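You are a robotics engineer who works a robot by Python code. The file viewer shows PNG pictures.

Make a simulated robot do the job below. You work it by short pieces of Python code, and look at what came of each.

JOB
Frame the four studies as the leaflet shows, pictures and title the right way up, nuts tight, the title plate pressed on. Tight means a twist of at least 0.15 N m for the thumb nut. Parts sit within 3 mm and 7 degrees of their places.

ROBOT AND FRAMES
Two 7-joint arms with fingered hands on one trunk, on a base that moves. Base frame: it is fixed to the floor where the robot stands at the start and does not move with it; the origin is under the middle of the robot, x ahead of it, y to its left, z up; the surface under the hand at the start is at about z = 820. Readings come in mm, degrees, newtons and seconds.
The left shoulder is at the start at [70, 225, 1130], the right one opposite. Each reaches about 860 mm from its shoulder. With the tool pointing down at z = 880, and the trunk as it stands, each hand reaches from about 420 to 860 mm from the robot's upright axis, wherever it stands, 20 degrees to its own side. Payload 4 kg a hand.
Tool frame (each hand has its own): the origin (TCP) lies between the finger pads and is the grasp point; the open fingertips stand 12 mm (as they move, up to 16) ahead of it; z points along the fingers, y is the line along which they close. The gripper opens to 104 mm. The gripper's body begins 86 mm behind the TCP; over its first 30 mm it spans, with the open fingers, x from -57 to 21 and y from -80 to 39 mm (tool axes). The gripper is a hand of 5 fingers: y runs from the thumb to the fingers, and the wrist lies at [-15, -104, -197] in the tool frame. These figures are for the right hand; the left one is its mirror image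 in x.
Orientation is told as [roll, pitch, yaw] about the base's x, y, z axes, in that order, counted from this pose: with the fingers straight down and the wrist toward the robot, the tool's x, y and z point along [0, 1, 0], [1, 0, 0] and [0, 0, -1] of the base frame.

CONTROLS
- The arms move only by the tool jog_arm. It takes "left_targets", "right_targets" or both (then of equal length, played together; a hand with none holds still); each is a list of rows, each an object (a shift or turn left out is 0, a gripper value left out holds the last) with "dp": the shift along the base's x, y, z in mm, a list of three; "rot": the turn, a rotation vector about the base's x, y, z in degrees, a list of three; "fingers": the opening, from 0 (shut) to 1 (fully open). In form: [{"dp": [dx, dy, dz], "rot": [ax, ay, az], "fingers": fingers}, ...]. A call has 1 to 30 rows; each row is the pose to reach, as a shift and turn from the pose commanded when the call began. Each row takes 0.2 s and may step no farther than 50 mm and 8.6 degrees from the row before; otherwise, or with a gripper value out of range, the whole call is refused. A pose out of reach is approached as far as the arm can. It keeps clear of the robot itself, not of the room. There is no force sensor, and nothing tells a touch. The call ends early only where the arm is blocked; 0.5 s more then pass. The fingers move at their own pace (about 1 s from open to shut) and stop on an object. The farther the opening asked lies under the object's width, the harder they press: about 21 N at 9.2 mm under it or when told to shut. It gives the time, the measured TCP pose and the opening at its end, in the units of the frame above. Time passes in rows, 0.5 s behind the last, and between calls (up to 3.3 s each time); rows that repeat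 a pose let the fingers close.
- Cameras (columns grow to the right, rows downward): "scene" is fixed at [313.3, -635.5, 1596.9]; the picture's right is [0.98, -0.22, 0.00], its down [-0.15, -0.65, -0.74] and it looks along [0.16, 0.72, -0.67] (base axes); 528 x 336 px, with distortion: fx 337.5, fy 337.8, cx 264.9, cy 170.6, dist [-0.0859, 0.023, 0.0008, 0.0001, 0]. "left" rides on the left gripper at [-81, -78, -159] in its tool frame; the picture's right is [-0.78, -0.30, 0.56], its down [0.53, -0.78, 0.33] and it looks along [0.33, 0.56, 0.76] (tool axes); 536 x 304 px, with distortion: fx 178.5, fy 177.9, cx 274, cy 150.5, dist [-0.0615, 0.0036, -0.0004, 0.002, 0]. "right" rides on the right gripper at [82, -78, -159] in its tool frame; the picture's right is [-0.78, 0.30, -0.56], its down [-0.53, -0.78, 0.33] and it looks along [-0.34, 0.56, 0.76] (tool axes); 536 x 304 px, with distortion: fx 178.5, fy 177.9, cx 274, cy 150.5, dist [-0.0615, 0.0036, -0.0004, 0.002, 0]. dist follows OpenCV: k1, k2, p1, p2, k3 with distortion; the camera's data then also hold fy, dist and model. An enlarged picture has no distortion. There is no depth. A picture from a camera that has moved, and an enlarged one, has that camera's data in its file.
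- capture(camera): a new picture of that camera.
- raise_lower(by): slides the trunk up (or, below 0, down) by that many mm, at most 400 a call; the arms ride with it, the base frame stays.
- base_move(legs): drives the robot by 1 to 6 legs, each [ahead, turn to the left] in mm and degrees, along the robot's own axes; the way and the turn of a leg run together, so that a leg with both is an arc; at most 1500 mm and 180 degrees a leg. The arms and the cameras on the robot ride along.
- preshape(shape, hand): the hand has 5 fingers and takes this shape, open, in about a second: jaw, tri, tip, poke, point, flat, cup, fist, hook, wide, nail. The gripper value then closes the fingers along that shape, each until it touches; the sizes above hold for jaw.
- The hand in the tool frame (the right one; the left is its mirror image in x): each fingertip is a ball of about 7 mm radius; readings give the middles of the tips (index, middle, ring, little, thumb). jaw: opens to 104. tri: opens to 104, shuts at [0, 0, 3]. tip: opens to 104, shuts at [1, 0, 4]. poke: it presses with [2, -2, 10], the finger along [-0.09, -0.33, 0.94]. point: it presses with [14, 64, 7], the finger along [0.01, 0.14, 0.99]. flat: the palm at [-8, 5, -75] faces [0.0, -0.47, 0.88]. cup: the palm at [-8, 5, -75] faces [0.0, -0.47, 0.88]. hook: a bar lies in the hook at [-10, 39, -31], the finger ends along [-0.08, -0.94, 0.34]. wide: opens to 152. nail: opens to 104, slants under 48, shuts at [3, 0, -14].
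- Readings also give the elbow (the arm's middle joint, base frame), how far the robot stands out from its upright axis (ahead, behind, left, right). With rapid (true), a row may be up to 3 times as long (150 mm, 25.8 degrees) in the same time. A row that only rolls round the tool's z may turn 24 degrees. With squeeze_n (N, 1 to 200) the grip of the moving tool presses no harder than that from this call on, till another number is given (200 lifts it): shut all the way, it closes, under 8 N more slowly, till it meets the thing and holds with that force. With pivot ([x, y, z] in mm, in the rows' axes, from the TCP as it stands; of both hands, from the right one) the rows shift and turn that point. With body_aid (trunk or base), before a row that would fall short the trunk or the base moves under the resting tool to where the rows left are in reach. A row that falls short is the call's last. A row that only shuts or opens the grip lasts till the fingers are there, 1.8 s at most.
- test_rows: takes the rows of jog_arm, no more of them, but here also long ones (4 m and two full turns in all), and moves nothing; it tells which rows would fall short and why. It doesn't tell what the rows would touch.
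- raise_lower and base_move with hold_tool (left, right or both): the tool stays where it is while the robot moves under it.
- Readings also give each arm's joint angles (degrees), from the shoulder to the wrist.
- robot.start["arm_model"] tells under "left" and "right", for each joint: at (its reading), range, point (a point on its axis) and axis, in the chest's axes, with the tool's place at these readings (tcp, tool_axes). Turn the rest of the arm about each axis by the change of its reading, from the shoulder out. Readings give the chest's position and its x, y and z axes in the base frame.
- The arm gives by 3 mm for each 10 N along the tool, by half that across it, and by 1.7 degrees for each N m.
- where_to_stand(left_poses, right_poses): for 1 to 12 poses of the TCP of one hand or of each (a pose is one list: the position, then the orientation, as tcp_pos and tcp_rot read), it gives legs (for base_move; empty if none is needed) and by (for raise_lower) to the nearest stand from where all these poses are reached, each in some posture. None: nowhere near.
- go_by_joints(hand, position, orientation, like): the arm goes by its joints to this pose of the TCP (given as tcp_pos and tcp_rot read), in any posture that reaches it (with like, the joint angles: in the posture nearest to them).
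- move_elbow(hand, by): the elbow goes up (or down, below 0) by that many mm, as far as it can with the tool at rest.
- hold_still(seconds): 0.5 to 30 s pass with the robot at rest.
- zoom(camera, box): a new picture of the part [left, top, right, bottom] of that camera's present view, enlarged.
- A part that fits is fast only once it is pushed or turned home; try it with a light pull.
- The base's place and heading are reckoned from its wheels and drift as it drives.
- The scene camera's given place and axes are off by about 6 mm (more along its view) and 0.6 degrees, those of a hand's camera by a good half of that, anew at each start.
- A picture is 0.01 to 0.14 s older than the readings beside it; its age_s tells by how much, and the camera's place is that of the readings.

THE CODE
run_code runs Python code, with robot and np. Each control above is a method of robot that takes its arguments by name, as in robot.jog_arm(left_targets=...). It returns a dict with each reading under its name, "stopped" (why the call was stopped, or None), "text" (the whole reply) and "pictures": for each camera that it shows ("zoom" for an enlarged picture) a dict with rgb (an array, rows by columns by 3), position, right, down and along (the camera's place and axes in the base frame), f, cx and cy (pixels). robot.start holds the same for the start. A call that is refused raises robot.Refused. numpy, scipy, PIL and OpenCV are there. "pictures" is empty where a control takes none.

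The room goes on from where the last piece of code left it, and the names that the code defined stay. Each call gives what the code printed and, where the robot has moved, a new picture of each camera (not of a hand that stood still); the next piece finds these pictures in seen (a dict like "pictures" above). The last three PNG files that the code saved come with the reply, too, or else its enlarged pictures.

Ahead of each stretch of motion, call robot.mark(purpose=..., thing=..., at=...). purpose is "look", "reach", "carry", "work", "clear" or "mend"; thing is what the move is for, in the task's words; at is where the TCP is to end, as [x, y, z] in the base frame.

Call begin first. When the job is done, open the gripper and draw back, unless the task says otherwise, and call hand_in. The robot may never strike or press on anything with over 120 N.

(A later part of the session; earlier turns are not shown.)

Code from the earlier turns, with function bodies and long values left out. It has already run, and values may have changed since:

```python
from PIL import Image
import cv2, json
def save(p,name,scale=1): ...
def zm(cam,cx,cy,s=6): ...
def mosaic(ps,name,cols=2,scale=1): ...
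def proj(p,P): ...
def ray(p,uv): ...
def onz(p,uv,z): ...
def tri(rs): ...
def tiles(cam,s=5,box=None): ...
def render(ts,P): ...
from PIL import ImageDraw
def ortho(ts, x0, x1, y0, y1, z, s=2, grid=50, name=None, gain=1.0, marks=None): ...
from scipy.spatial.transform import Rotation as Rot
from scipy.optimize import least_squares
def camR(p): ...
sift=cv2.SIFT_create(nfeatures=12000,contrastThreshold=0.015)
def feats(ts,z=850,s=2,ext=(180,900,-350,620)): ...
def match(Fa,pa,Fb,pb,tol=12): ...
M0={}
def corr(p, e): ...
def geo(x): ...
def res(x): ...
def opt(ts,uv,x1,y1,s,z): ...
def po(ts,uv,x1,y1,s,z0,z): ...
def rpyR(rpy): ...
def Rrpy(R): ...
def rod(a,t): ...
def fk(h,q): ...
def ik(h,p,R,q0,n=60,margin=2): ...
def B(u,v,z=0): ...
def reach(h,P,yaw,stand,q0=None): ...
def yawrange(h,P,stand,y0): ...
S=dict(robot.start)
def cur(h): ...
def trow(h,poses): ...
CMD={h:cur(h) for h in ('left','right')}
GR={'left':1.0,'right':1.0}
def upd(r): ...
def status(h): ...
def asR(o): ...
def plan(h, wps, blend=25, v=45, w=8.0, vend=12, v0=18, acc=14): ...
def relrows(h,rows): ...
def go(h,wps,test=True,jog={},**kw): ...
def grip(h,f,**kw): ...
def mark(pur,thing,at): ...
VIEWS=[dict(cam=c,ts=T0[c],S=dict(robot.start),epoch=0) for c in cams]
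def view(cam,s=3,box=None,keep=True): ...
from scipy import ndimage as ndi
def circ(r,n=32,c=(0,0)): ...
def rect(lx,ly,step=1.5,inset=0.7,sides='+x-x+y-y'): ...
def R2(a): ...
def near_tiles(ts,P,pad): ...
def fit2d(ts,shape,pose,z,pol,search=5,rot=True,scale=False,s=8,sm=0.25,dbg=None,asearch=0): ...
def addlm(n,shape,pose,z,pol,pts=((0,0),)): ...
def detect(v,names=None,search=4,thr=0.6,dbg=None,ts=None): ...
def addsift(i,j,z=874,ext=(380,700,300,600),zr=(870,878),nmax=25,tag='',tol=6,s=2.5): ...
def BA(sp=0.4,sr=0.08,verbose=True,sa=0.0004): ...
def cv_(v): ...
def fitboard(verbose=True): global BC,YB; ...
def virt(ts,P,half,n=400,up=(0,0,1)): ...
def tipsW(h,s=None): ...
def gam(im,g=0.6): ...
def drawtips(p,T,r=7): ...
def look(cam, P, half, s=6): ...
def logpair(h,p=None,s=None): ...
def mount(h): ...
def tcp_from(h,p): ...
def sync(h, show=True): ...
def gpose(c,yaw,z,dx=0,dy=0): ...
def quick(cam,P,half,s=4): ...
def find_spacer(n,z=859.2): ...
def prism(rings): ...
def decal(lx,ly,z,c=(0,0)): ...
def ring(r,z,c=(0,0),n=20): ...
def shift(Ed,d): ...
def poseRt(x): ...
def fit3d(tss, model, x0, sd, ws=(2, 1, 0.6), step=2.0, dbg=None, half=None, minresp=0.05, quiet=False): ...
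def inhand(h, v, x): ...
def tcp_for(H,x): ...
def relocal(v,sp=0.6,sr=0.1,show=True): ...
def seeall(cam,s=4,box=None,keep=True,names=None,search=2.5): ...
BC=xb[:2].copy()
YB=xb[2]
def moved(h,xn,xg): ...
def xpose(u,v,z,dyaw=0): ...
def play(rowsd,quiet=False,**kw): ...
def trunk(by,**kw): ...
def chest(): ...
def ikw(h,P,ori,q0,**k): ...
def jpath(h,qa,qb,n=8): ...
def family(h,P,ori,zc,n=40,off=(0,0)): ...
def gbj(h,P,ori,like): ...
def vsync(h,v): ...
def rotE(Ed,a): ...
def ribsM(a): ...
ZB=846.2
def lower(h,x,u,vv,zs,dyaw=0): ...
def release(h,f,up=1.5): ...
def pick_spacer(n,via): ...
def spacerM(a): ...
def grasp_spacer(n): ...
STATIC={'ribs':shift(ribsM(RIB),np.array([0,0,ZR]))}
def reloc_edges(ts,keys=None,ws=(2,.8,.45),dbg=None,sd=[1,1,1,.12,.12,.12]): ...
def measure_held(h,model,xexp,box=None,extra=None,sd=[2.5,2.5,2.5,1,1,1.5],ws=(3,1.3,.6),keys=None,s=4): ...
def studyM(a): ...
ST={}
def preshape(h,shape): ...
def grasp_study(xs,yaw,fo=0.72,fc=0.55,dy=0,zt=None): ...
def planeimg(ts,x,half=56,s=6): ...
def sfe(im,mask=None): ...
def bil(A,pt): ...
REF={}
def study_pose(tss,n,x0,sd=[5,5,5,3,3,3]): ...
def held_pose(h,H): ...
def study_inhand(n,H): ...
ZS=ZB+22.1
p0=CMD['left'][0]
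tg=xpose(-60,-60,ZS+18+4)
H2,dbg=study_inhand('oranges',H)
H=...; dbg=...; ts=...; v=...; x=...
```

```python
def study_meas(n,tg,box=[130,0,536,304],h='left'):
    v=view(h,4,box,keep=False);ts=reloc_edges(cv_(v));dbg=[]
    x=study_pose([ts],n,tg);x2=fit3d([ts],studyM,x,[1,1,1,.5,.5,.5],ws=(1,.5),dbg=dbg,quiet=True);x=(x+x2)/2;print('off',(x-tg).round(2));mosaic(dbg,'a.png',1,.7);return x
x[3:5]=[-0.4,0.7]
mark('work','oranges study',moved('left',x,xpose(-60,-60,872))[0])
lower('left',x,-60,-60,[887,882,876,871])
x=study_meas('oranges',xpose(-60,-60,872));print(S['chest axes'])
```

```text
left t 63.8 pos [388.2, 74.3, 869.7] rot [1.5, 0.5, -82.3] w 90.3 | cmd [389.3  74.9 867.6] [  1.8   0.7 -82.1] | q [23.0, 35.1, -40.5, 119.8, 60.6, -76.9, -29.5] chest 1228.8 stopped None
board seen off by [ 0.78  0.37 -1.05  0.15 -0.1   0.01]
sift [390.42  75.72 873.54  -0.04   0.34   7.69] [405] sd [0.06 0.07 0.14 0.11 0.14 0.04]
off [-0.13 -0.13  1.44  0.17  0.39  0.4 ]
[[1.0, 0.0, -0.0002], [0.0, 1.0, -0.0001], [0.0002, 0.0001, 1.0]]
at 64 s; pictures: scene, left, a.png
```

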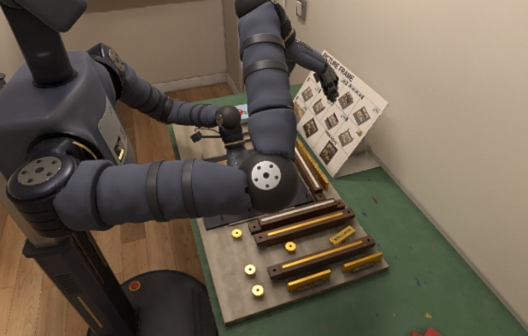

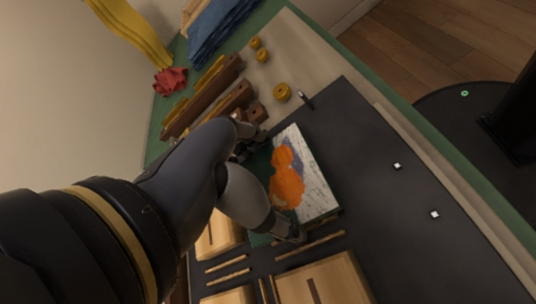

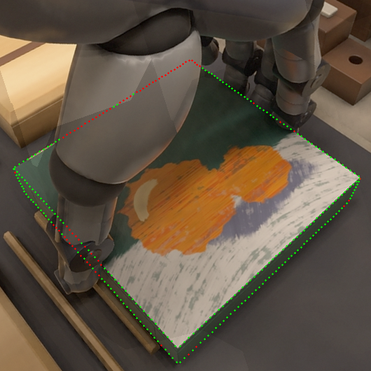

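```python
p0,Rl=CMD['left']
play({'left':[(p0-[0,0,3.5],Rl,GR['left'])]})
x=study_meas('oranges',xpose(-60,-60,872));print(S['chest axes'],S['left_fingertips'])
```

```text
left t 64.3 pos [389.2, 75.3, 867.9] rot [1.8, 0.5, -82.3] w 89.9 | cmd [389.3  74.9 864.1] [  1.8   0.7 -82.1] | q [22.9, 35.1, -40.6, 119.7, 60.4, -76.6, -29.6] chest 1227.9 stopped None
board seen off by [ 1.14 -1.04 -0.21  0.17 -0.21 -0.07]
sift [390.32  75.75 873.79  -0.08   0.43   7.73] [408] sd [0.06 0.08 0.14 0.11 0.14 0.05]
off [-0.22 -0.11  1.68  0.11  0.48  0.44]
[[1.0, 0.0001, 0.0006], [-0.0001, 1.0, -0.0001], [-0.0006, 0.0001, 1.0]] [[-6.1, 53.9, 3.2], [10.1, 55.3, 3.1], [26.7, 55.2, 0.7], [42.9, 47.8, -15.4], [-0.8, -58.8, 1.8]]
at 64 s; pictures: scene, a.png
```

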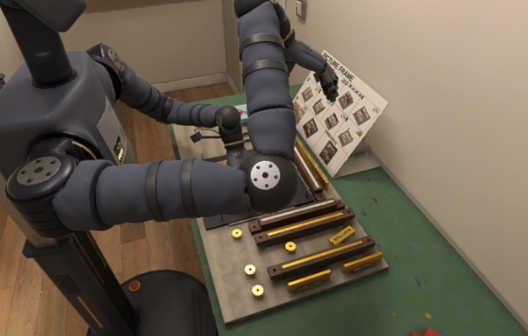

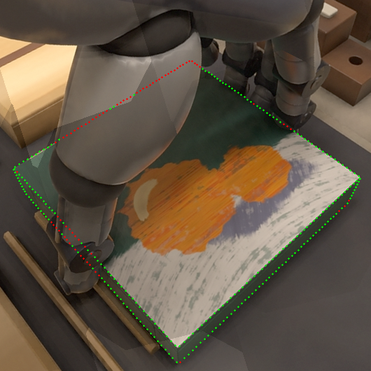

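```python
ZT=873.5
def add_static_study(key,x):
    c=R2(-YB)@(x[:2]-BC);STATIC[key]=shift(rotE(studyM([]),x[5]-YB),np.array([c[0],c[1],ZT]))
add_static_study('stBR',x)
def hover_study(n,yawoff,via,fo=0.74):
    xs=ST[n];yaw=xs[5]+yawoff;G=gpose(xs,yaw,866,3)
    mark('reach',n+' study',G)
    r=go('left',via+[(G+[0,0,50],yaw,fo),(G+[0,0,28],yaw,fo,25)],blend=12)
    if r is None or r['bad']: return
    sync('left');v,ts=quick('left',xs[:3],85)
    x=study_pose([ts],n,xs,[8,8,1,.2,.2,3]);print((x-xs[:6]).round(2))
    return x if np.linalg.norm(x[:2]-xs[:2])<5 else None
def grasp_study(n,xs,yaw,fo=0.71,fc=0.55,dy=0):
    G=gpose(xs,yaw,(xs[2]+872.3)/2-6.5,3,dy)
    go('left',[(G,yaw,fo,14)])
    if abs(S['left_tcp_pos'][2]-G[2])>3.2: print('not down');return
    grip('left',fc);print(S['left_fingertips'])
    Rn=asR(yaw);H=(np.array([3,-2,-4.]),Rn.T@poseRt([0,0,0,0,0,xs[5]])[0])
    H,dbg=study_inhand(n,H);mosaic(dbg,'a.png',1,.7);return H
p0,Rl=CMD['left'];mark('clear','oranges study',p0+[0,0,50])
play({'left':[(p0+[0,0,4],Rl,0.55),(p0+[0,0,4],Rl,0.71)]},quiet=True)
x=hover_study('apple',-90,[(p0+[0,0,52],None,None)]);H=None
if x is not None: H=grasp_study('apple',x,x[5]-90)
```

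```text
left t 68.9 pos [450.9, 505.2, 895.3] rot [-0.1, 0.0, -82.8] w 107.8 | cmd [451.6 506.1 894. ] [  0.    0.  -82.6] | q [26.2, 62.1, -15.0, 65.4, 98.5, -95.9, -95.3] chest 1228.5 stopped None
sync left [-0.22 -0.35  1.47] [-0.02  0.09 -0.15] cam-tcp [0.72 0.81 0.24]
sift [455.24 506.53 872.5   -0.04  -0.05   7.34] [220] sd [0.07 0.09 0.18 0.13 0.13 0.06]
[ 0.64  0.03  0.55 -0.04 -0.05 -0.02]
left t 69.9 pos [452.3, 506.5, 865.9] rot [-0.1, 0.0, -82.8] w 107.3 | cmd [452.3 506.1 865.9] [  0.    0.  -82.7] | q [25.8, 59.8, -15.9, 62.3, 96.8, -94.1, -98.2] chest 1228.5 stopped None
left t 71.0 pos [451.8, 505.9, 868.8] rot [0.2, -0.3, -82.8] w 95.5 | cmd [452.3 506.1 865.9] [  0.    0.  -82.7] | q [26.0, 59.9, -15.8, 62.2, 96.9, -94.3, -98.3] chest 1227.2 stopped None
[[-6.8, 57.5, 3.3], [10.3, 54.1, 4.0], [27.6, 53.8, -0.1], [43.5, 49.5, -15.6], [-0.3, -60.4, 0.7]]
sift [456.06 506.78 871.56   0.11  -0.08   6.75] [170] sd [0.11 0.15 0.27 0.18 0.18 0.07]
fit [455.43 507.48 871.26   0.24   0.02   6.68] sd [0.05 0.05 0.13 0.11 0.11 0.05] inl [(246, 324)]
in hand [ 1.94 -1.84 -3.25] turned [ 0.4  -0.11  0.5 ]
at 71 s; pictures: scene, left, a.png
```

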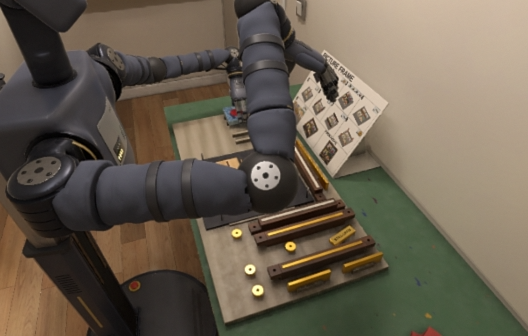

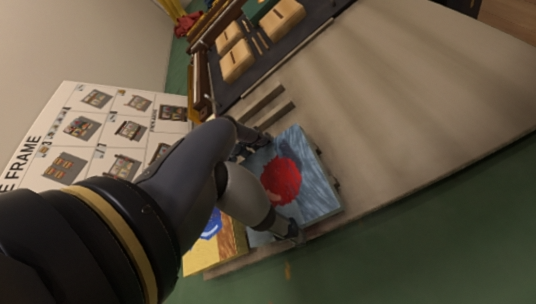

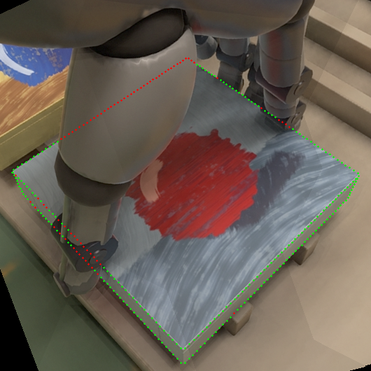

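```python
def carry_study(n,H,u,vv,via=None,box=[130,0,536,304]):
    p0=CMD['left'][0];tg=xpose(u,vv,ZS+18+5);P,Rt=tcp_for(H,tg);d=(p0-P)*[1,1,0];d=d/np.linalg.norm(d)*25
    mark('carry',n+' study',P-[0,0,18])
    wps=[(p0+[0,0,12],None,None,14),(p0+[0,0,48],None,None)]+(via or [])+[(P+d+[0,0,22],Rt,None),(P,Rt,None,20)]
    t=robot.test_rows(left_targets=relrows('left',plan('left',wps+[(P-[0,0,30],Rt,None)],blend=12)[:30]))['text']
    if 'every row' not in t: print(t);return
    r=go('left',wps,blend=12,v0=8)
    if r is None or r['bad']: return
    return study_meas(n,tg,box)
x=carry_study('apple',H,60,-60)
if x is not None and np.linalg.norm((x-xpose(60,-60,ZS+23))[:3])<4:
    mark('work','apple study',moved('left',x,xpose(59.5,-60.4,ZT))[0])
    lower('left',x,59.5,-60.4,[888,883,877,ZT-3])
    x=study_meas('apple',xpose(60,-60,ZT))
```

```text
left t 74.3 pos [509.1, 88.8, 887.7] rot [0.2, -0.2, -82.4] w 83.4 | cmd [508.   89.  888.1] [  0.1  -0.4 -82.2] | q [38.0, 28.3, -39.0, 95.1, 70.3, -79.9, -42.1] chest 1226.9 stopped None
board seen off by [-0.07  0.08  0.01 -0.05 -0.18  0.04]
sift [509.68  91.16 891.3    0.     0.     7.31] [0] sd [5. 5. 5. 3. 3. 3.]
off [ 0.04 -0.31  0.13  0.02 -0.05  0.18]
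left t 75.5 pos [507.5, 89.3, 867.2] rot [0.2, -0.2, -82.4] w 83.4 | cmd [507.5  88.9 867.1] [  0.1  -0.4 -82.4] | q [36.3, 28.2, -39.5, 93.7, 69.6, -77.8, -44.1] chest 1226.9 stopped None
board seen off by [ 0.03  0.86 -1.21  0.09 -0.16  0.07]
Traceback (most recent call last):
  File "code51", line 15, in <module>
    x=study_meas('apple',xpose(60,-60,ZT))
  File "code48", line 4, in study_meas
    x=study_pose([ts],n,tg);x2=fit3d([ts],studyM,x,[1,1,1,.5,.5,.5],ws=(1,.5),dbg=dbg,quiet=True);x=(x+x2)/2;print('off',(x-tg).round(2));mosaic(dbg,'a.png',1,.7);return x
  File "code46", line 26, in study_pose
    r=least_squares(res,x,loss='soft_l1');x=r.x
  File "code46", line 25, in res
    R,t=poseRt(x);return np.r_[np.concatenate([np.cross(Q@R.T+t-o,D).ravel()/0.3 for o,D,Q in ob]),(x-x0[:6])/sd]
                               ~~~~~~~~~~~~~~^^^^^^^^^^^^^^^^^^^^^^^^^^^^^^^^^^^^^^^^^^^^^^^^^^^^^
ValueError: need at least one array to concatenate
at 75 s; pictures: scene, left, a.png
```

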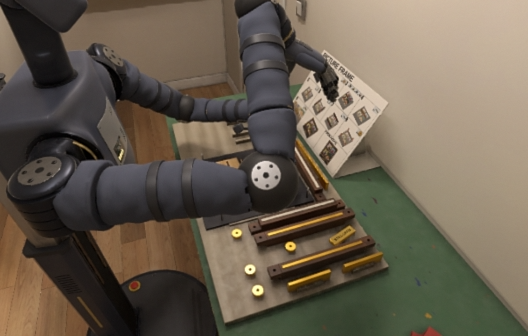

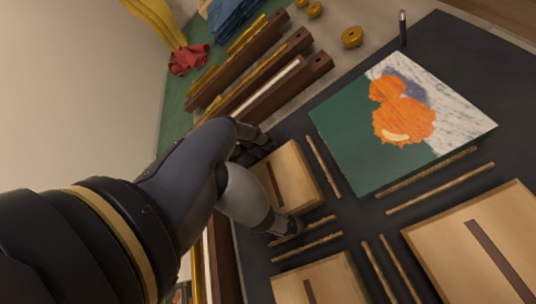

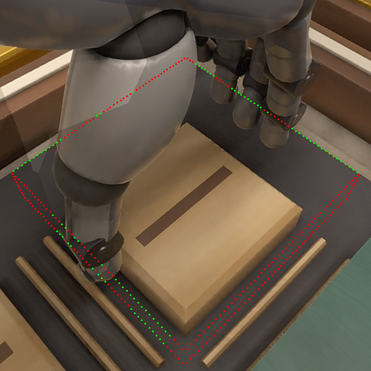

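```python
vs=look('scene',[460,450,860],150);vr=view('right',4,[0,40,200,304],keep=False)
mosaic([gam(virt(cv_(vs),[460,450,860],150,750)['rgb'],.8),gam(virt(cv_(vr),[480,350,860],220,750)['rgb'],.8)],'a.png',2)
```

```text
at 75 s; pictures: a.png
```

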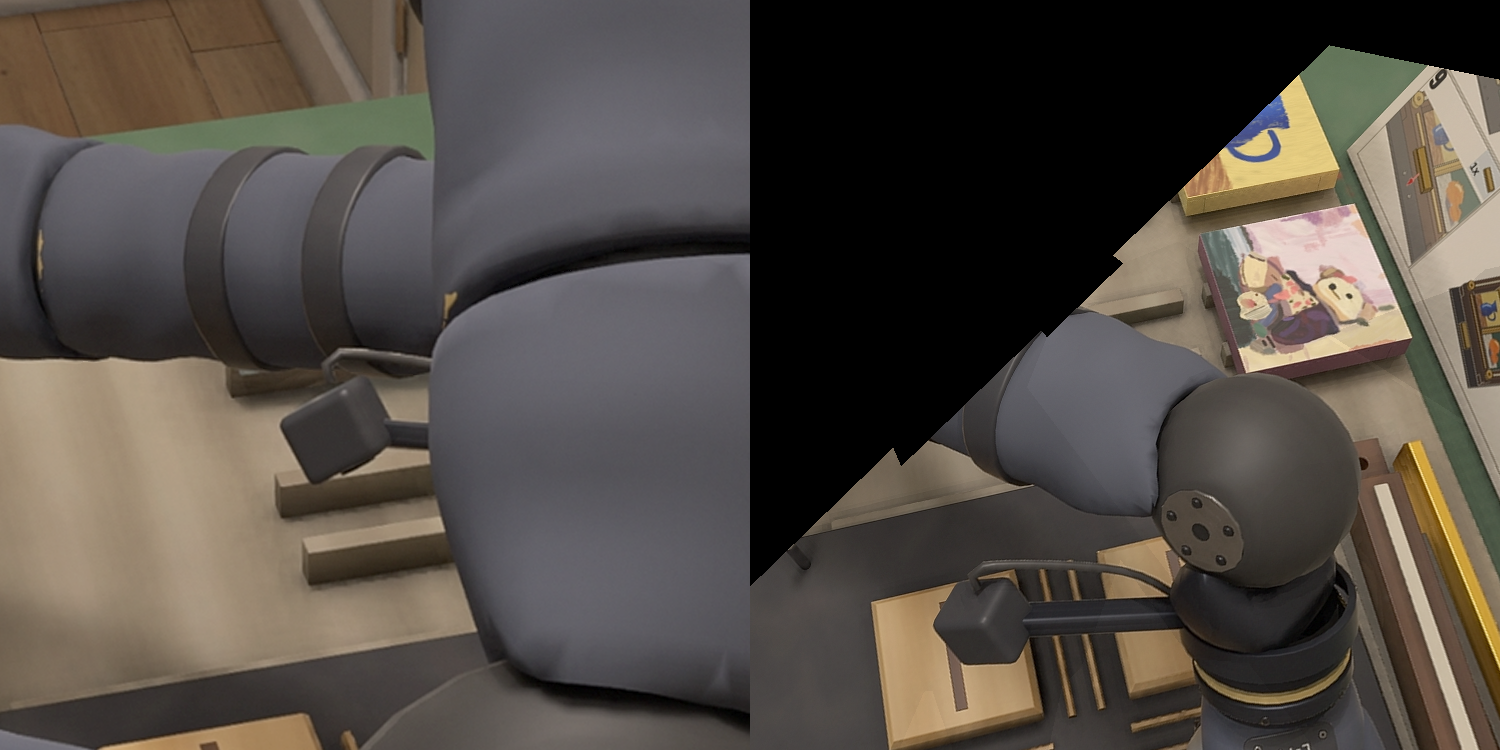

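```python
def toolplane(h,v,xp,s=7,yr=(-90,90),zr=(-60,25)):
    _,(p,R)=inhand(h,v,np.zeros(6));ys=np.arange(yr[0],yr[1],1/s);zs=np.arange(zr[0],zr[1],1/s)
    Z,Y=np.meshgrid(zs,ys,indexing='ij');P=np.stack([0*Y+xp,Y,Z],-1)@R.T+p
    I=Image.fromarray(gam(render(cv_(v),P)));D=ImageDraw.Draw(I,'RGBA')
    for y in range(yr[0],yr[1],10): D.line([((y-yr[0])*s,0),((y-yr[0])*s,I.height)],fill=(0,255,255,50));D.text(((y-yr[0])*s+2,2),str(y),fill=(0,255,255,255))
    for z in range(zr[0],zr[1],10): D.line([(0,(z-zr[0])*s),(I.width,(z-zr[0])*s)],fill=(0,255,255,50));D.text((2,(z-zr[0])*s),str(z),fill=(0,255,255,255))
    return np.array(I)
print(v['S']['left_grip_width'],v['S']['left_fingertips'])
mosaic([toolplane('left',v,-9),toolplane('left',v,-14)],'a.png',1)
```

```text
90.3 [[-6.1, 53.9, 3.2], [10.2, 55.3, 4.2], [26.6, 55.0, 0.0], [42.9, 47.8, -15.4], [0.3, -57.7, 2.2]]
at 75 s; pictures: a.png
```

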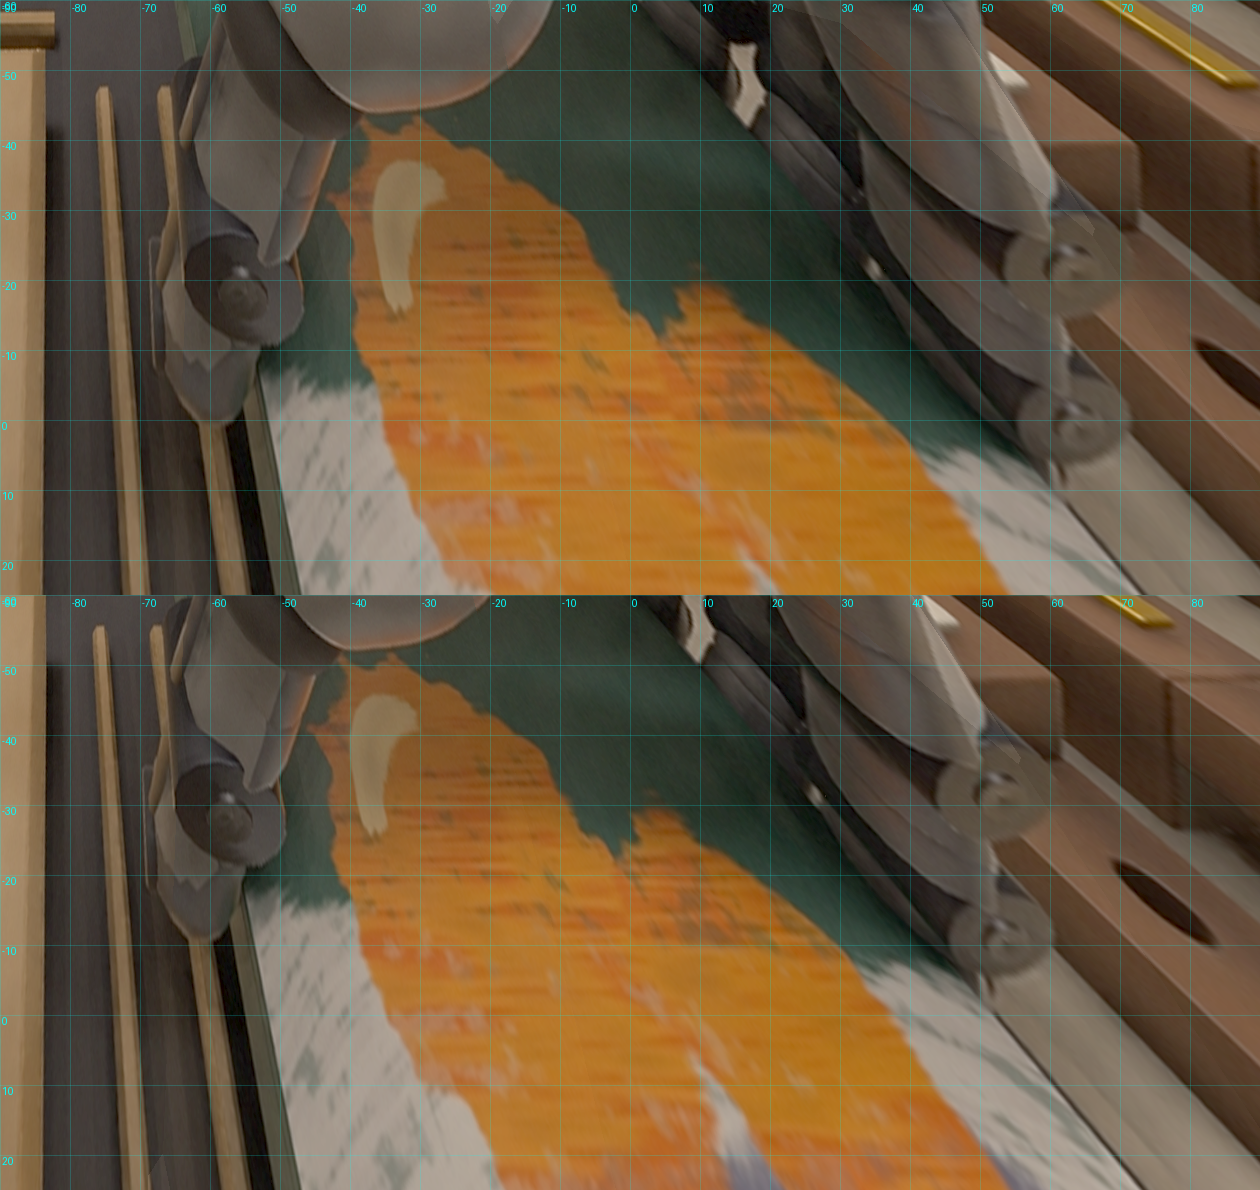

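```python
p0,Rl=CMD['left'];xs=ST['apple'];G=gpose(xs,-82.7,870,3)
mark('mend','apple study',G)
go('left',[(p0+[0,0,58],None,0.66),(G+[0,0,55],-82.7,0.75),(G+[0,0,45],-82.7,0.75,25)],blend=12)
sync('left');v,ts=quick('left',xs[:3],110)
try:
    x=study_pose([ts],'apple',xs,[8,8,3,2,2,3]);print((x-xs[:6]).round(2))
except Exception as e: print(e)
mosaic([gam(virt(ts,xs[:3],110,600)['rgb'],.8)],'a.png',1)
```

```text
left t 78.6 pos [449.9, 506.0, 915.2] rot [0.0, 0.0, -82.3] w 115.5 | cmd [451.6 506.1 915. ] [  0.    0.  -82.7] | q [26.4, 63.6, -13.9, 67.5, 99.6, -96.9, -92.8] chest 1226.9 stopped None
sync left [-1.35  0.44  0.21] [0.   0.01 0.4 ] cam-tcp [0.53 0.8  0.01]
sift [453.79 522.07 872.2   -0.06  -0.16   5.95] [280] sd [0.07 0.07 0.19 0.17 0.15 0.05]
[-0.81 15.57  0.25 -0.06 -0.16 -1.41]
at 79 s; pictures: scene, left, a.png
```

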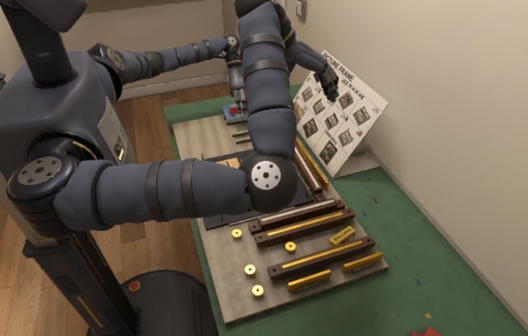

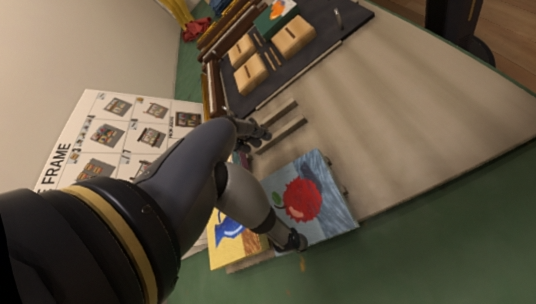

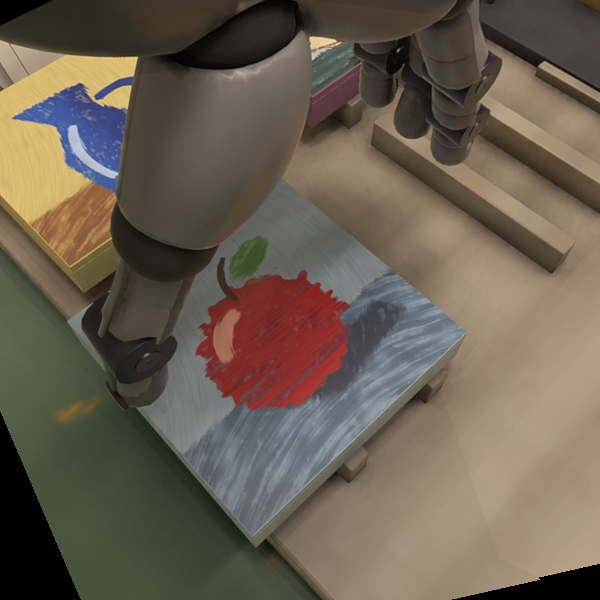

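```python
def grasp_study(n,xs,yaw,fo=0.72,fc=0.55,dy=0,depth=4,pitch=-1.5):
    ori=[0,pitch,yaw];G=gpose(xs,yaw,(xs[2]+872.3)/2-depth,3,dy)
    go('left',[(G+[0,0,20],ori,fo),(G,ori,fo,12)],blend=8)
    if abs(S['left_tcp_pos'][2]-G[2])>3.2: print('not down');return
    print(S['left_fingertips'])
    grip('left',fc);print(S['left_fingertips'])
    Rn=asR(ori);H=(np.array([3,-2,-3.]),Rn.T@poseRt([0,0,0,0,0,xs[5]])[0])
    H,dbg=study_inhand(n,H);mosaic(dbg,'a.png',1);return H
H=grasp_study('apple',x,x[5]-90,dy=1.5)
```

```text
left t 79.8 pos [452.3, 522.9, 868.0] rot [0.1, -1.4, -84.4] w 109.7 | cmd [450.6 523.3 868.2] [  0.   -1.5 -84.1] | q [29.7, 59.1, -16.8, 55.7, 96.0, -97.7, -103.7] chest 1226.9 stopped None
[[-5.8, 62.3, 0.7], [10.6, 61.9, 2.5], [28.4, 61.8, -1.1], [43.0, 59.7, -20.5], [1.4, -62.4, 0.6]]
left t 80.9 pos [452.3, 522.9, 869.5] rot [0.3, -1.2, -84.3] w 98.4 | cmd [450.6 523.3 868.2] [  0.   -1.5 -84.1] | q [29.6, 59.1, -16.7, 55.9, 96.1, -97.7, -103.5] chest 1226.9 stopped None
[[-5.9, 58.0, 2.3], [11.1, 56.3, 4.0], [27.6, 56.0, -0.2], [42.9, 51.5, -15.5], [-0.5, -57.3, 2.1]]
sift [453.09 521.63 871.98  -0.33   0.02   6.19] [184] sd [0.1  0.15 0.25 0.17 0.17 0.07]
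fit [452.45 522.37 871.7   -0.15   0.12   6.11] sd [0.05 0.05 0.13 0.1  0.11 0.05] inl [(258, 324)]
in hand [ 0.72  0.22 -2.75] turned [-0.48 -0.16 -0.47]
at 81 s; pictures: scene, left, a.png
```

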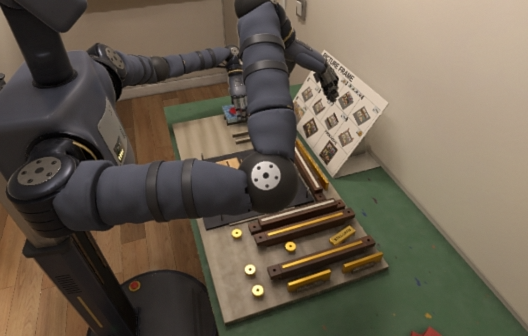

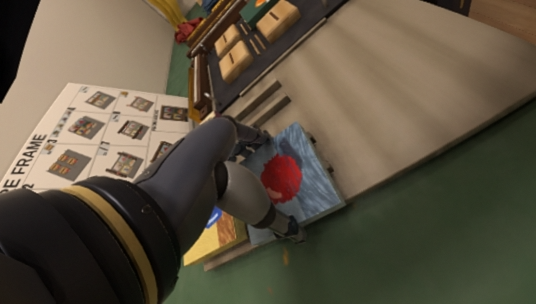

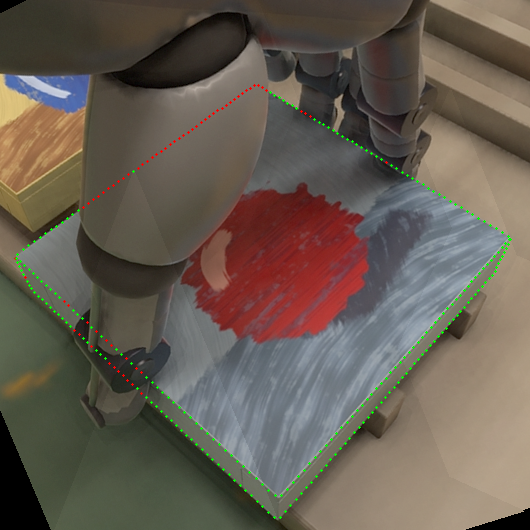

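```python
p0,Rl=CMD['left']
mark('carry','apple study',tcp_for(H,xpose(60,-60,ZT))[0])
play({'left':[(p0+[0,0,3],Rl,0.55),(p0+[0,-1,7],Rl,0.55),(p0+[0,-3,11],Rl,0.55)]});print(S['left_fingertips'])
H2,dbg=study_inhand('apple',H);mosaic(dbg,'a.png',1)
```

```text
left t 82.0 pos [451.4, 520.9, 880.2] rot [0.3, -0.9, -84.2] w 84.3 | cmd [450.6 520.3 879.2] [  0.   -1.5 -84.1] | q [29.3, 60.0, -16.1, 58.0, 96.5, -98.0, -101.7] chest 1227.5 stopped None
[[-5.6, 39.6, 5.7], [11.3, 43.7, 3.7], [28.4, 49.8, 0.9], [42.8, 49.6, -14.8], [-0.6, -28.6, 5.9]]
sift [450.86 541.28 870.13 -25.98  -1.37   4.35] [150] sd [0.09 0.15 0.27 0.53 0.32 0.18]
fit [450.25 541.91 869.77 -25.92  -1.36   4.29] sd [0.05 0.11 0.14 0.32 0.11 0.07] inl [(218, 264)]
in hand [  0.89 -20.06   9.36] turned [-26.11   1.03   2.17]
at 82 s; pictures: scene, left, a.png
```

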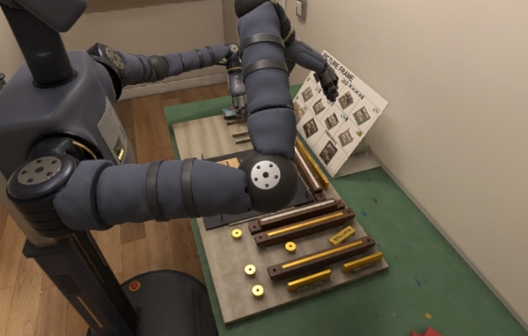

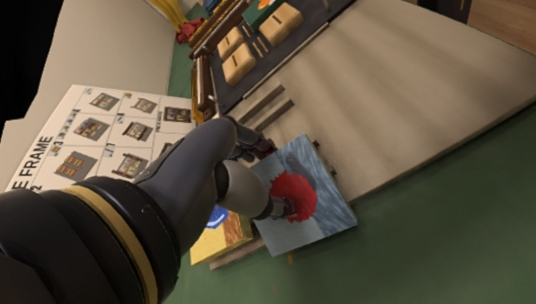

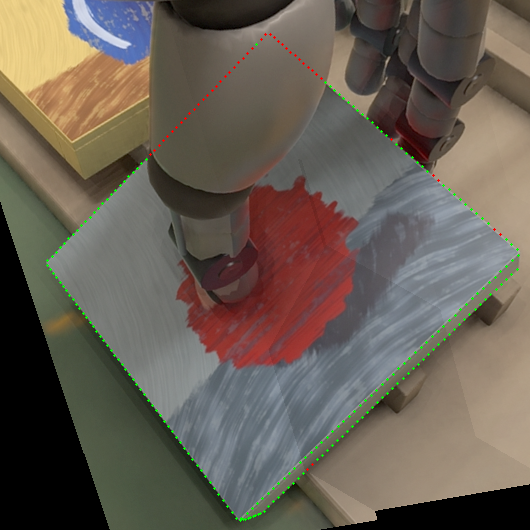

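```python
p0,Rl=CMD['left'];ty=Rl[:,1]*[1,1,0]
mark('mend','apple study',p0+ty*30)
play({'left':[(p0+ty*a+[0,0,b],Rl,0.55) for a,b in [(3,.3),(7,1),(11,1.8),(15,2.5)]]});print(S['left_fingertips'],tipsW('left').round(1))
v,ts=quick('left',CMD['left'][0],100)
for roll in (-25,-12,0):
    try:
        x=study_pose([ts],'apple',[451,530,872,roll,0,4.3],[15,15,15,20,10,10]);break
    except Exception as e: print(e)
mosaic([gam(virt(ts,[451,520,870],100,600)['rgb'],.8)],'a.png',1)
```

```text
left t 83.3 pos [454.1, 506.2, 879.9] rot [0.3, -1.3, -84.2] w 84.4 | cmd [452.2 505.3 881.7] [  0.   -1.5 -84.1] | q [27.7, 59.8, -15.5, 61.5, 97.2, -96.9, -99.0] chest 1227.5 stopped None
[[-5.9, 50.6, 3.8], [10.9, 48.3, 4.3], [27.7, 49.4, 0.1], [41.8, 48.5, -15.3], [0.0, -50.1, 3.3]] [[453.4 455.2 877.2]
 [469.9 459.2 876.8]
 [486.6 459.9 881.1]
 [500.5 462.5 896.5]
 [449.1 556.  875.5]]
sift [449.48 552.95 865.98 -24.7   -0.32   4.31] [171] sd [0.07 0.08 0.19 0.33 0.32 0.14]
at 83 s; pictures: scene, left, a.png
```

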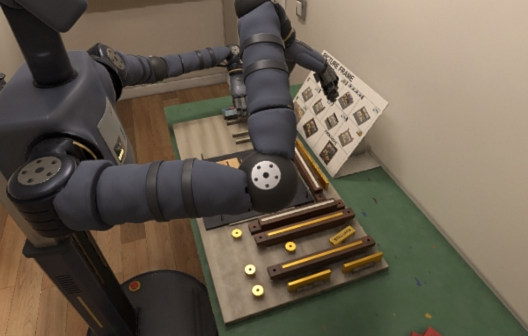

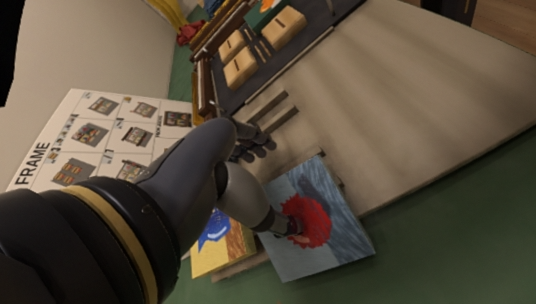

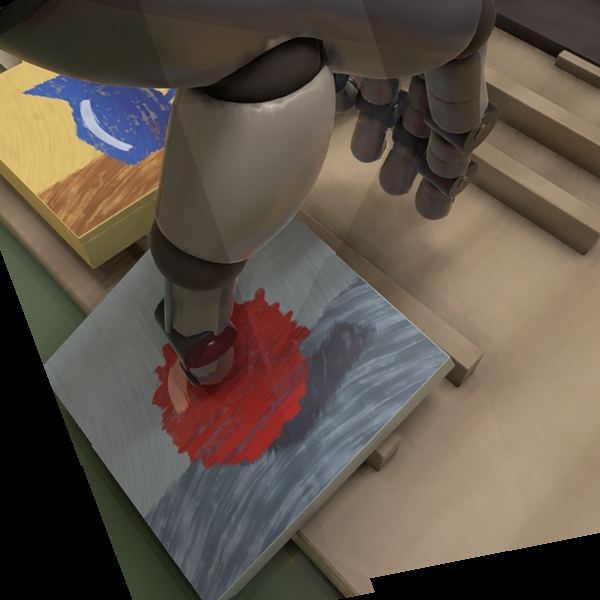

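```python
APX=x.copy()
Xl=np.array([m[2] for m in M0['left','right'] if m[2][0]>665 and m[2][1]>150 and m[2][2]>825 and m[3]<5]);print(len(Xl))
c=np.linalg.lstsq(np.c_[Xl[:,1:]-[400,870],np.ones(len(Xl))],Xl[:,0],rcond=None)[0];print('leaflet x = ',c.round(3))
p0,Rl=CMD['left'];xs=ST['bear'];yaw=xs[5];G=gpose(xs,yaw,868,3)
mark('reach','bear study',G)
r=go('left',[(p0+[0,0,12],None,None,12),(p0+[0,0,52],None,None),(G+[0,0,50],yaw,0.75),(G+[0,0,28],yaw,0.75,25)],blend=12,v0=8)
print(S['left_fingertips']);sync('left');v,ts=quick('left',xs[:3],85)
x=study_pose([ts],'bear',xs,[8,8,1,.2,.2,3]);print((x-xs[:6]).round(2))
mosaic([drawtips(virt(ts,G+[0,0,20],90,530),tipsW('left'))],'a.png',1)
```

```text
102
leaflet x =  [ -0.138   0.596 702.784]
left t 87.0 pos [591.8, 390.7, 894.7] rot [-0.1, 0.2, 7.0] w 112.6 | cmd [591.3 390.5 896. ] [0.  0.  7.4] | q [27.7, 48.7, -22.1, 93.1, 38.8, -68.6, 25.5] chest 1227.8 stopped None
[[-6.3, 63.2, 0.7], [11.3, 64.4, 0.6], [27.8, 66.0, -2.7], [43.5, 61.7, -23.3], [-0.1, -64.0, -1.2]]
sync left [ 0.4  -0.5  -0.84] [-0.11  0.22 -0.33] cam-tcp [-0.11 -1.07  0.66]
sift [590.53 392.9  872.86   0.01   0.05   7.42] [266] sd [0.06 0.07 0.15 0.12 0.12 0.05]
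[-0.41 -0.53  0.57  0.01  0.05  0.05]
at 87 s; pictures: scene, left, a.png
```

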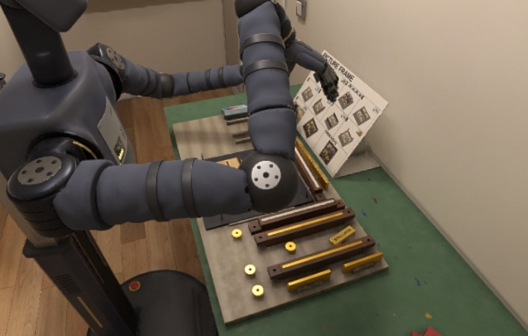

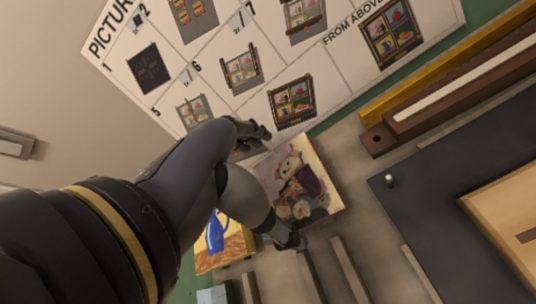

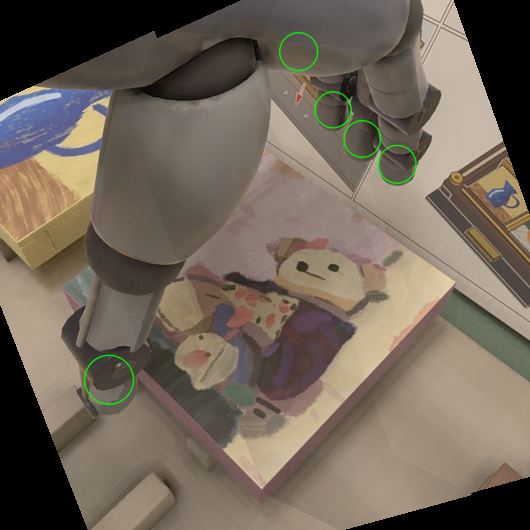

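```python
def grasp_study(n,xs,yaw,fo=0.73,fc=0.55,dy=0,depth=5.5,pitch=-1.5,sq=7):
    ori=[0,pitch,yaw];G=gpose(xs,yaw,(xs[2]+872.3)/2-depth,3,dy)
    go('left',[(G+[0,0,18],ori,fo),(G,ori,fo,12)],blend=8)
    if abs(S['left_tcp_pos'][2]-G[2])>3.2: print('not down');return
    print(S['left_fingertips'])
    grip('left',fc,squeeze_n=sq);print(S['left_fingertips'])
    Rn=asR(ori);H=(np.array([3,-1,-depth]),Rn.T@poseRt([0,0,0,0,0,xs[5]])[0])
    H,dbg=study_inhand(n,H);mosaic(dbg,'a.png',1);return H
H=grasp_study('bear',x,x[5])
if H is not None:
    p0,Rl=CMD['left'];mark('carry','bear study',tcp_for(H,xpose(60,60,ZT))[0])
    play({'left':[(p0+[0,0,2],Rl,0.55),(p0+[0,0,4.5],Rl,0.55)]});print(S['left_fingertips'])
    H2,dbg=study_inhand('bear',H);mosaic(dbg,'b.png',1)
```

```text
left t 88.1 pos [592.2, 390.7, 866.4] rot [0.4, -1.6, 7.6] w 109.0 | cmd [590.9 389.9 867.1] [ 0.  -1.5  7.4] | q [24.3, 47.6, -22.4, 92.2, 35.1, -63.6, 26.9] chest 1227.8 stopped None
[[-6.3, 61.9, 0.2], [11.1, 63.0, 1.3], [28.0, 63.5, -1.1], [43.3, 60.6, -22.2], [0.7, -62.9, -0.2]]
left t 89.2 pos [591.8, 390.9, 867.7] rot [0.3, -1.6, 7.5] w 102.1 | cmd [590.9 389.9 867.1] [ 0.  -1.5  7.4] | q [24.4, 47.6, -22.4, 92.1, 35.1, -63.6, 26.8] chest 1227.6 stopped None
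[[-5.7, 57.4, 2.4], [11.1, 57.1, 3.9], [28.0, 56.6, -0.2], [43.2, 51.1, -16.3], [0.4, -58.7, 2.8]]
sift [591.5  392.18 871.88   0.08   0.06   7.81] [179] sd [0.13 0.13 0.24 0.21 0.19 0.07]
fit [591.86 392.45 871.7   -0.28   0.32   7.71] sd [0.06 0.06 0.14 0.13 0.11 0.06] inl [(241, 329)]
in hand [ 3.5   0.78 -4.64] turned [ 0.45 -0.6  -0.28]
left t 90.1 pos [591.4, 391.3, 869.9] rot [0.3, -1.6, 7.5] w 102.9 | cmd [590.9 389.9 871.6] [ 0.  -1.5  7.4] | q [24.6, 47.9, -22.2, 92.5, 35.5, -64.1, 26.8] chest 1227.6 stopped None
[[-5.7, 57.4, 2.4], [11.1, 57.1, 3.9], [26.7, 56.4, 0.6], [43.2, 51.1, -16.3], [0.0, -57.8, 1.6]]
sift [591.02 393.91 874.29   1.39  -1.26   7.59] [196] sd [0.09 0.1  0.17 0.18 0.15 0.06]
fit [591.47 394.25 874.05   0.96  -1.09   7.48] sd [0.06 0.06 0.14 0.14 0.11 0.06] inl [(237, 324)]
in hand [ 3.5   0.26 -3.08] turned [-1.45  1.26  0.26]
at 90 s; pictures: scene, left, a.png, b.png
```

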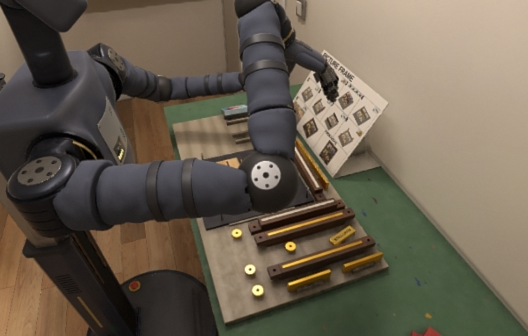

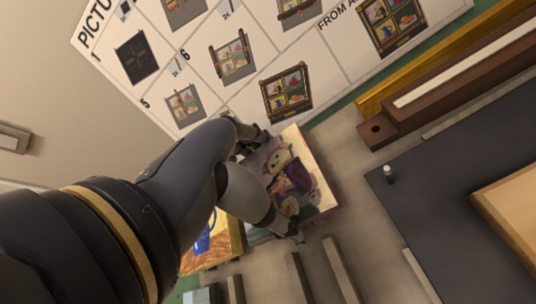

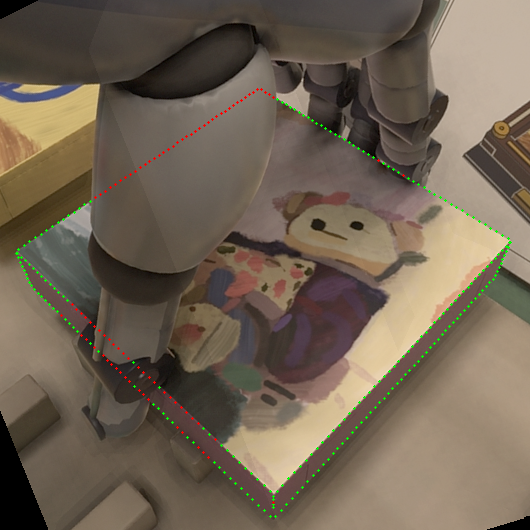

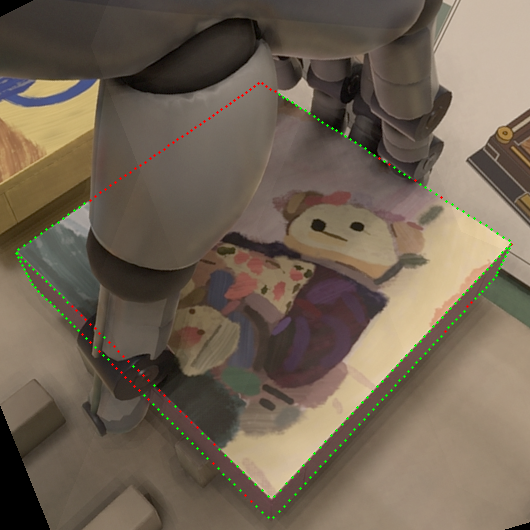

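```python
T=tipsW('left');v=look('left',T[4],30,6);ts=cv_(v)
vr=look('right',T[4],40,6);vs=look('scene',T[4],40,6)
mosaic([drawtips(virt(ts,T[4]+[0,0,6],26,530),T),gam(virt(cv_(vr),T[4]+[0,0,6],40,530)['rgb']),gam(virt(cv_(vs),T[4]+[0,0,6],40,530)['rgb'])],'a.png',3)
mosaic([toolplane('left',v,0,10,(-80,-20),(-40,20)),toolplane('left',v,-9,10,(-80,-20),(-40,20))],'b.png',2)
```

```text
at 90 s; pictures: a.png, b.png
```

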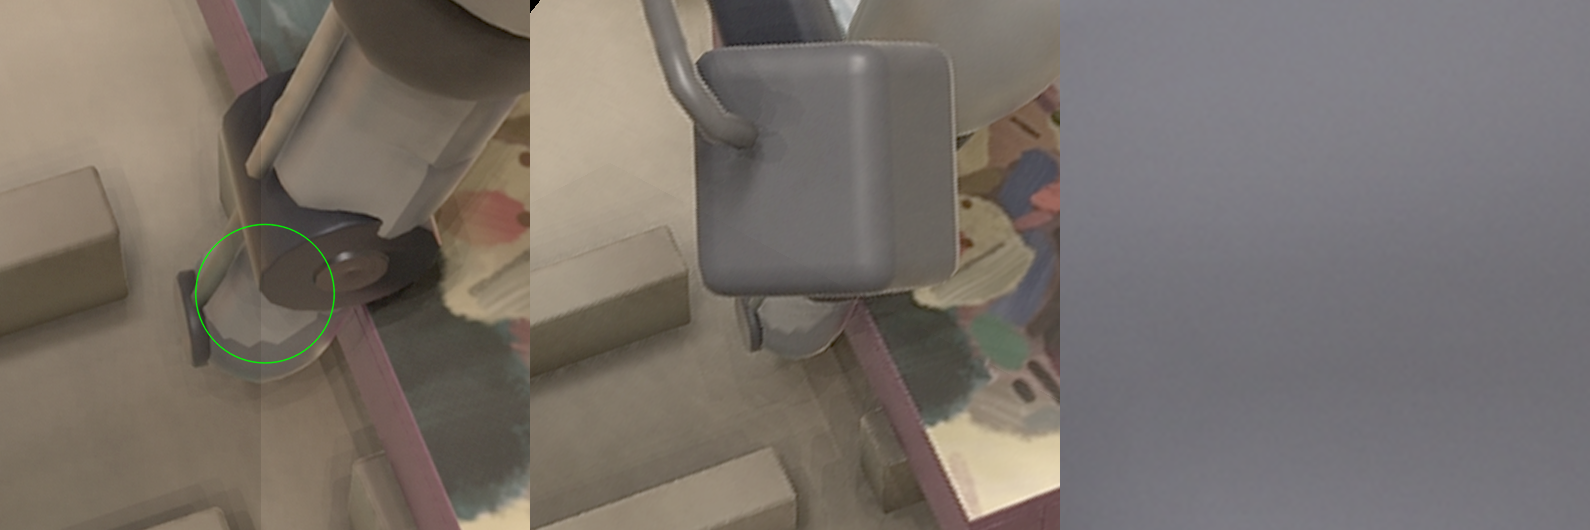

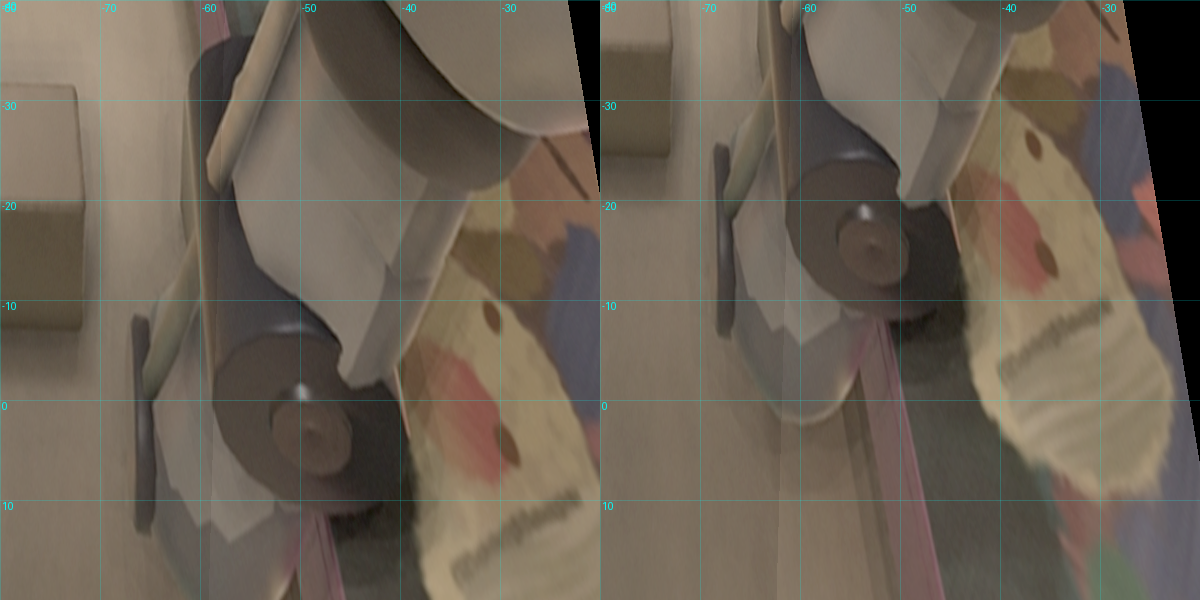

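```python
def grip_state(n,H):
    H2,dbg=study_inhand(n,H);t,R=H2;nrm=R[:,2]
    T=np.array(S['left_fingertips']);print('tip depths below top',(-(T-t)@nrm).round(1),'tips',S['left_fingertips'],'w',S['left_grip_width']);return H2,dbg
H=H2;p0,Rl=CMD['left']
play({'left':[(p0+[0,0,2.2],Rl,0.55)]})
H2,dbg=grip_state('bear',H);mosaic(dbg,'b.png',1)
```

```text
left t 90.5 pos [591.2, 390.0, 872.9] rot [0.3, -1.6, 7.5] w 101.4 | cmd [590.9 389.9 873.8] [ 0.  -1.5  7.4] | q [24.8, 47.9, -22.2, 92.8, 35.5, -64.5, 26.9] chest 1227.6 stopped None
sift [590.88 393.81 873.4    0.55  -2.97   7.69] [203] sd [0.09 0.09 0.17 0.18 0.15 0.06]
fit [591.32 394.15 873.13   0.11  -2.72   7.61] sd [0.06 0.06 0.14 0.13 0.12 0.06] inl [(239, 324)]
in hand [ 3.71 -0.4  -1.37] turned [-1.66 -0.81 -0.17]
tip depths below top [  5.8   6.8   1.8 -14.    1.8] tips [[-6.5, 57.4, 3.2], [11.2, 55.4, 4.3], [28.1, 55.9, -0.6], [43.2, 51.1, -16.3], [0.0, -57.8, 1.6]] w 101.4
at 91 s; pictures: scene, b.png
```

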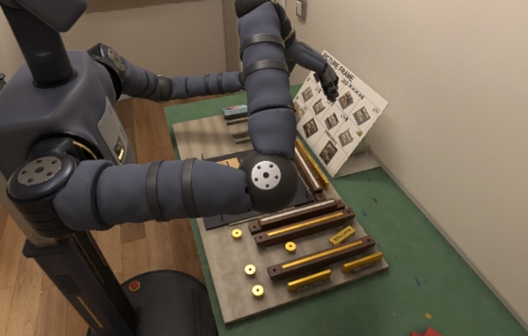

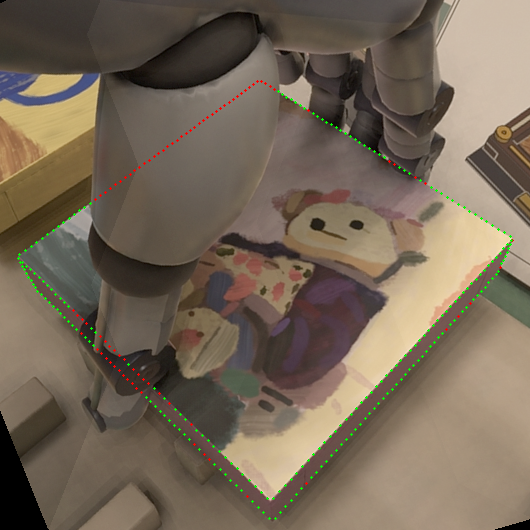

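```python
H=H2
grip('left',0.55,squeeze_n=200)
H2,dbg=grip_state('bear',H)
T=tipsW('left');v=look('left',T[4],30,6)
mosaic(dbg+[toolplane('left',v,-9,8,(-80,-20),(-40,20))],'b.png',2)
```

```text
left t 91.2 pos [591.6, 390.2, 874.4] rot [0.3, -1.6, 7.3] w 96.9 | cmd [590.9 389.9 873.8] [ 0.  -1.5  7.4] | q [24.9, 47.9, -22.2, 92.8, 35.7, -64.7, 26.8] chest 1227.6 stopped None
sift [591.39 393.66 874.47   0.3   -3.16   7.76] [162] sd [0.1  0.11 0.19 0.2  0.18 0.07]
fit [591.81 393.97 874.15  -0.27  -2.85   7.63] sd [0.06 0.06 0.13 0.13 0.12 0.06] inl [(235, 324)]
in hand [ 3.69 -0.09 -0.33] turned [-0.16 -0.36 -0.07]
tip depths below top [  4.9   5.8   0.8 -15.1   2. ] tips [[-6.5, 57.4, 3.2], [11.2, 55.4, 4.3], [28.1, 55.9, -0.6], [43.2, 51.1, -16.3], [-0.1, -57.4, 3.0]] w 96.9
at 91 s; pictures: scene, left, b.png
```

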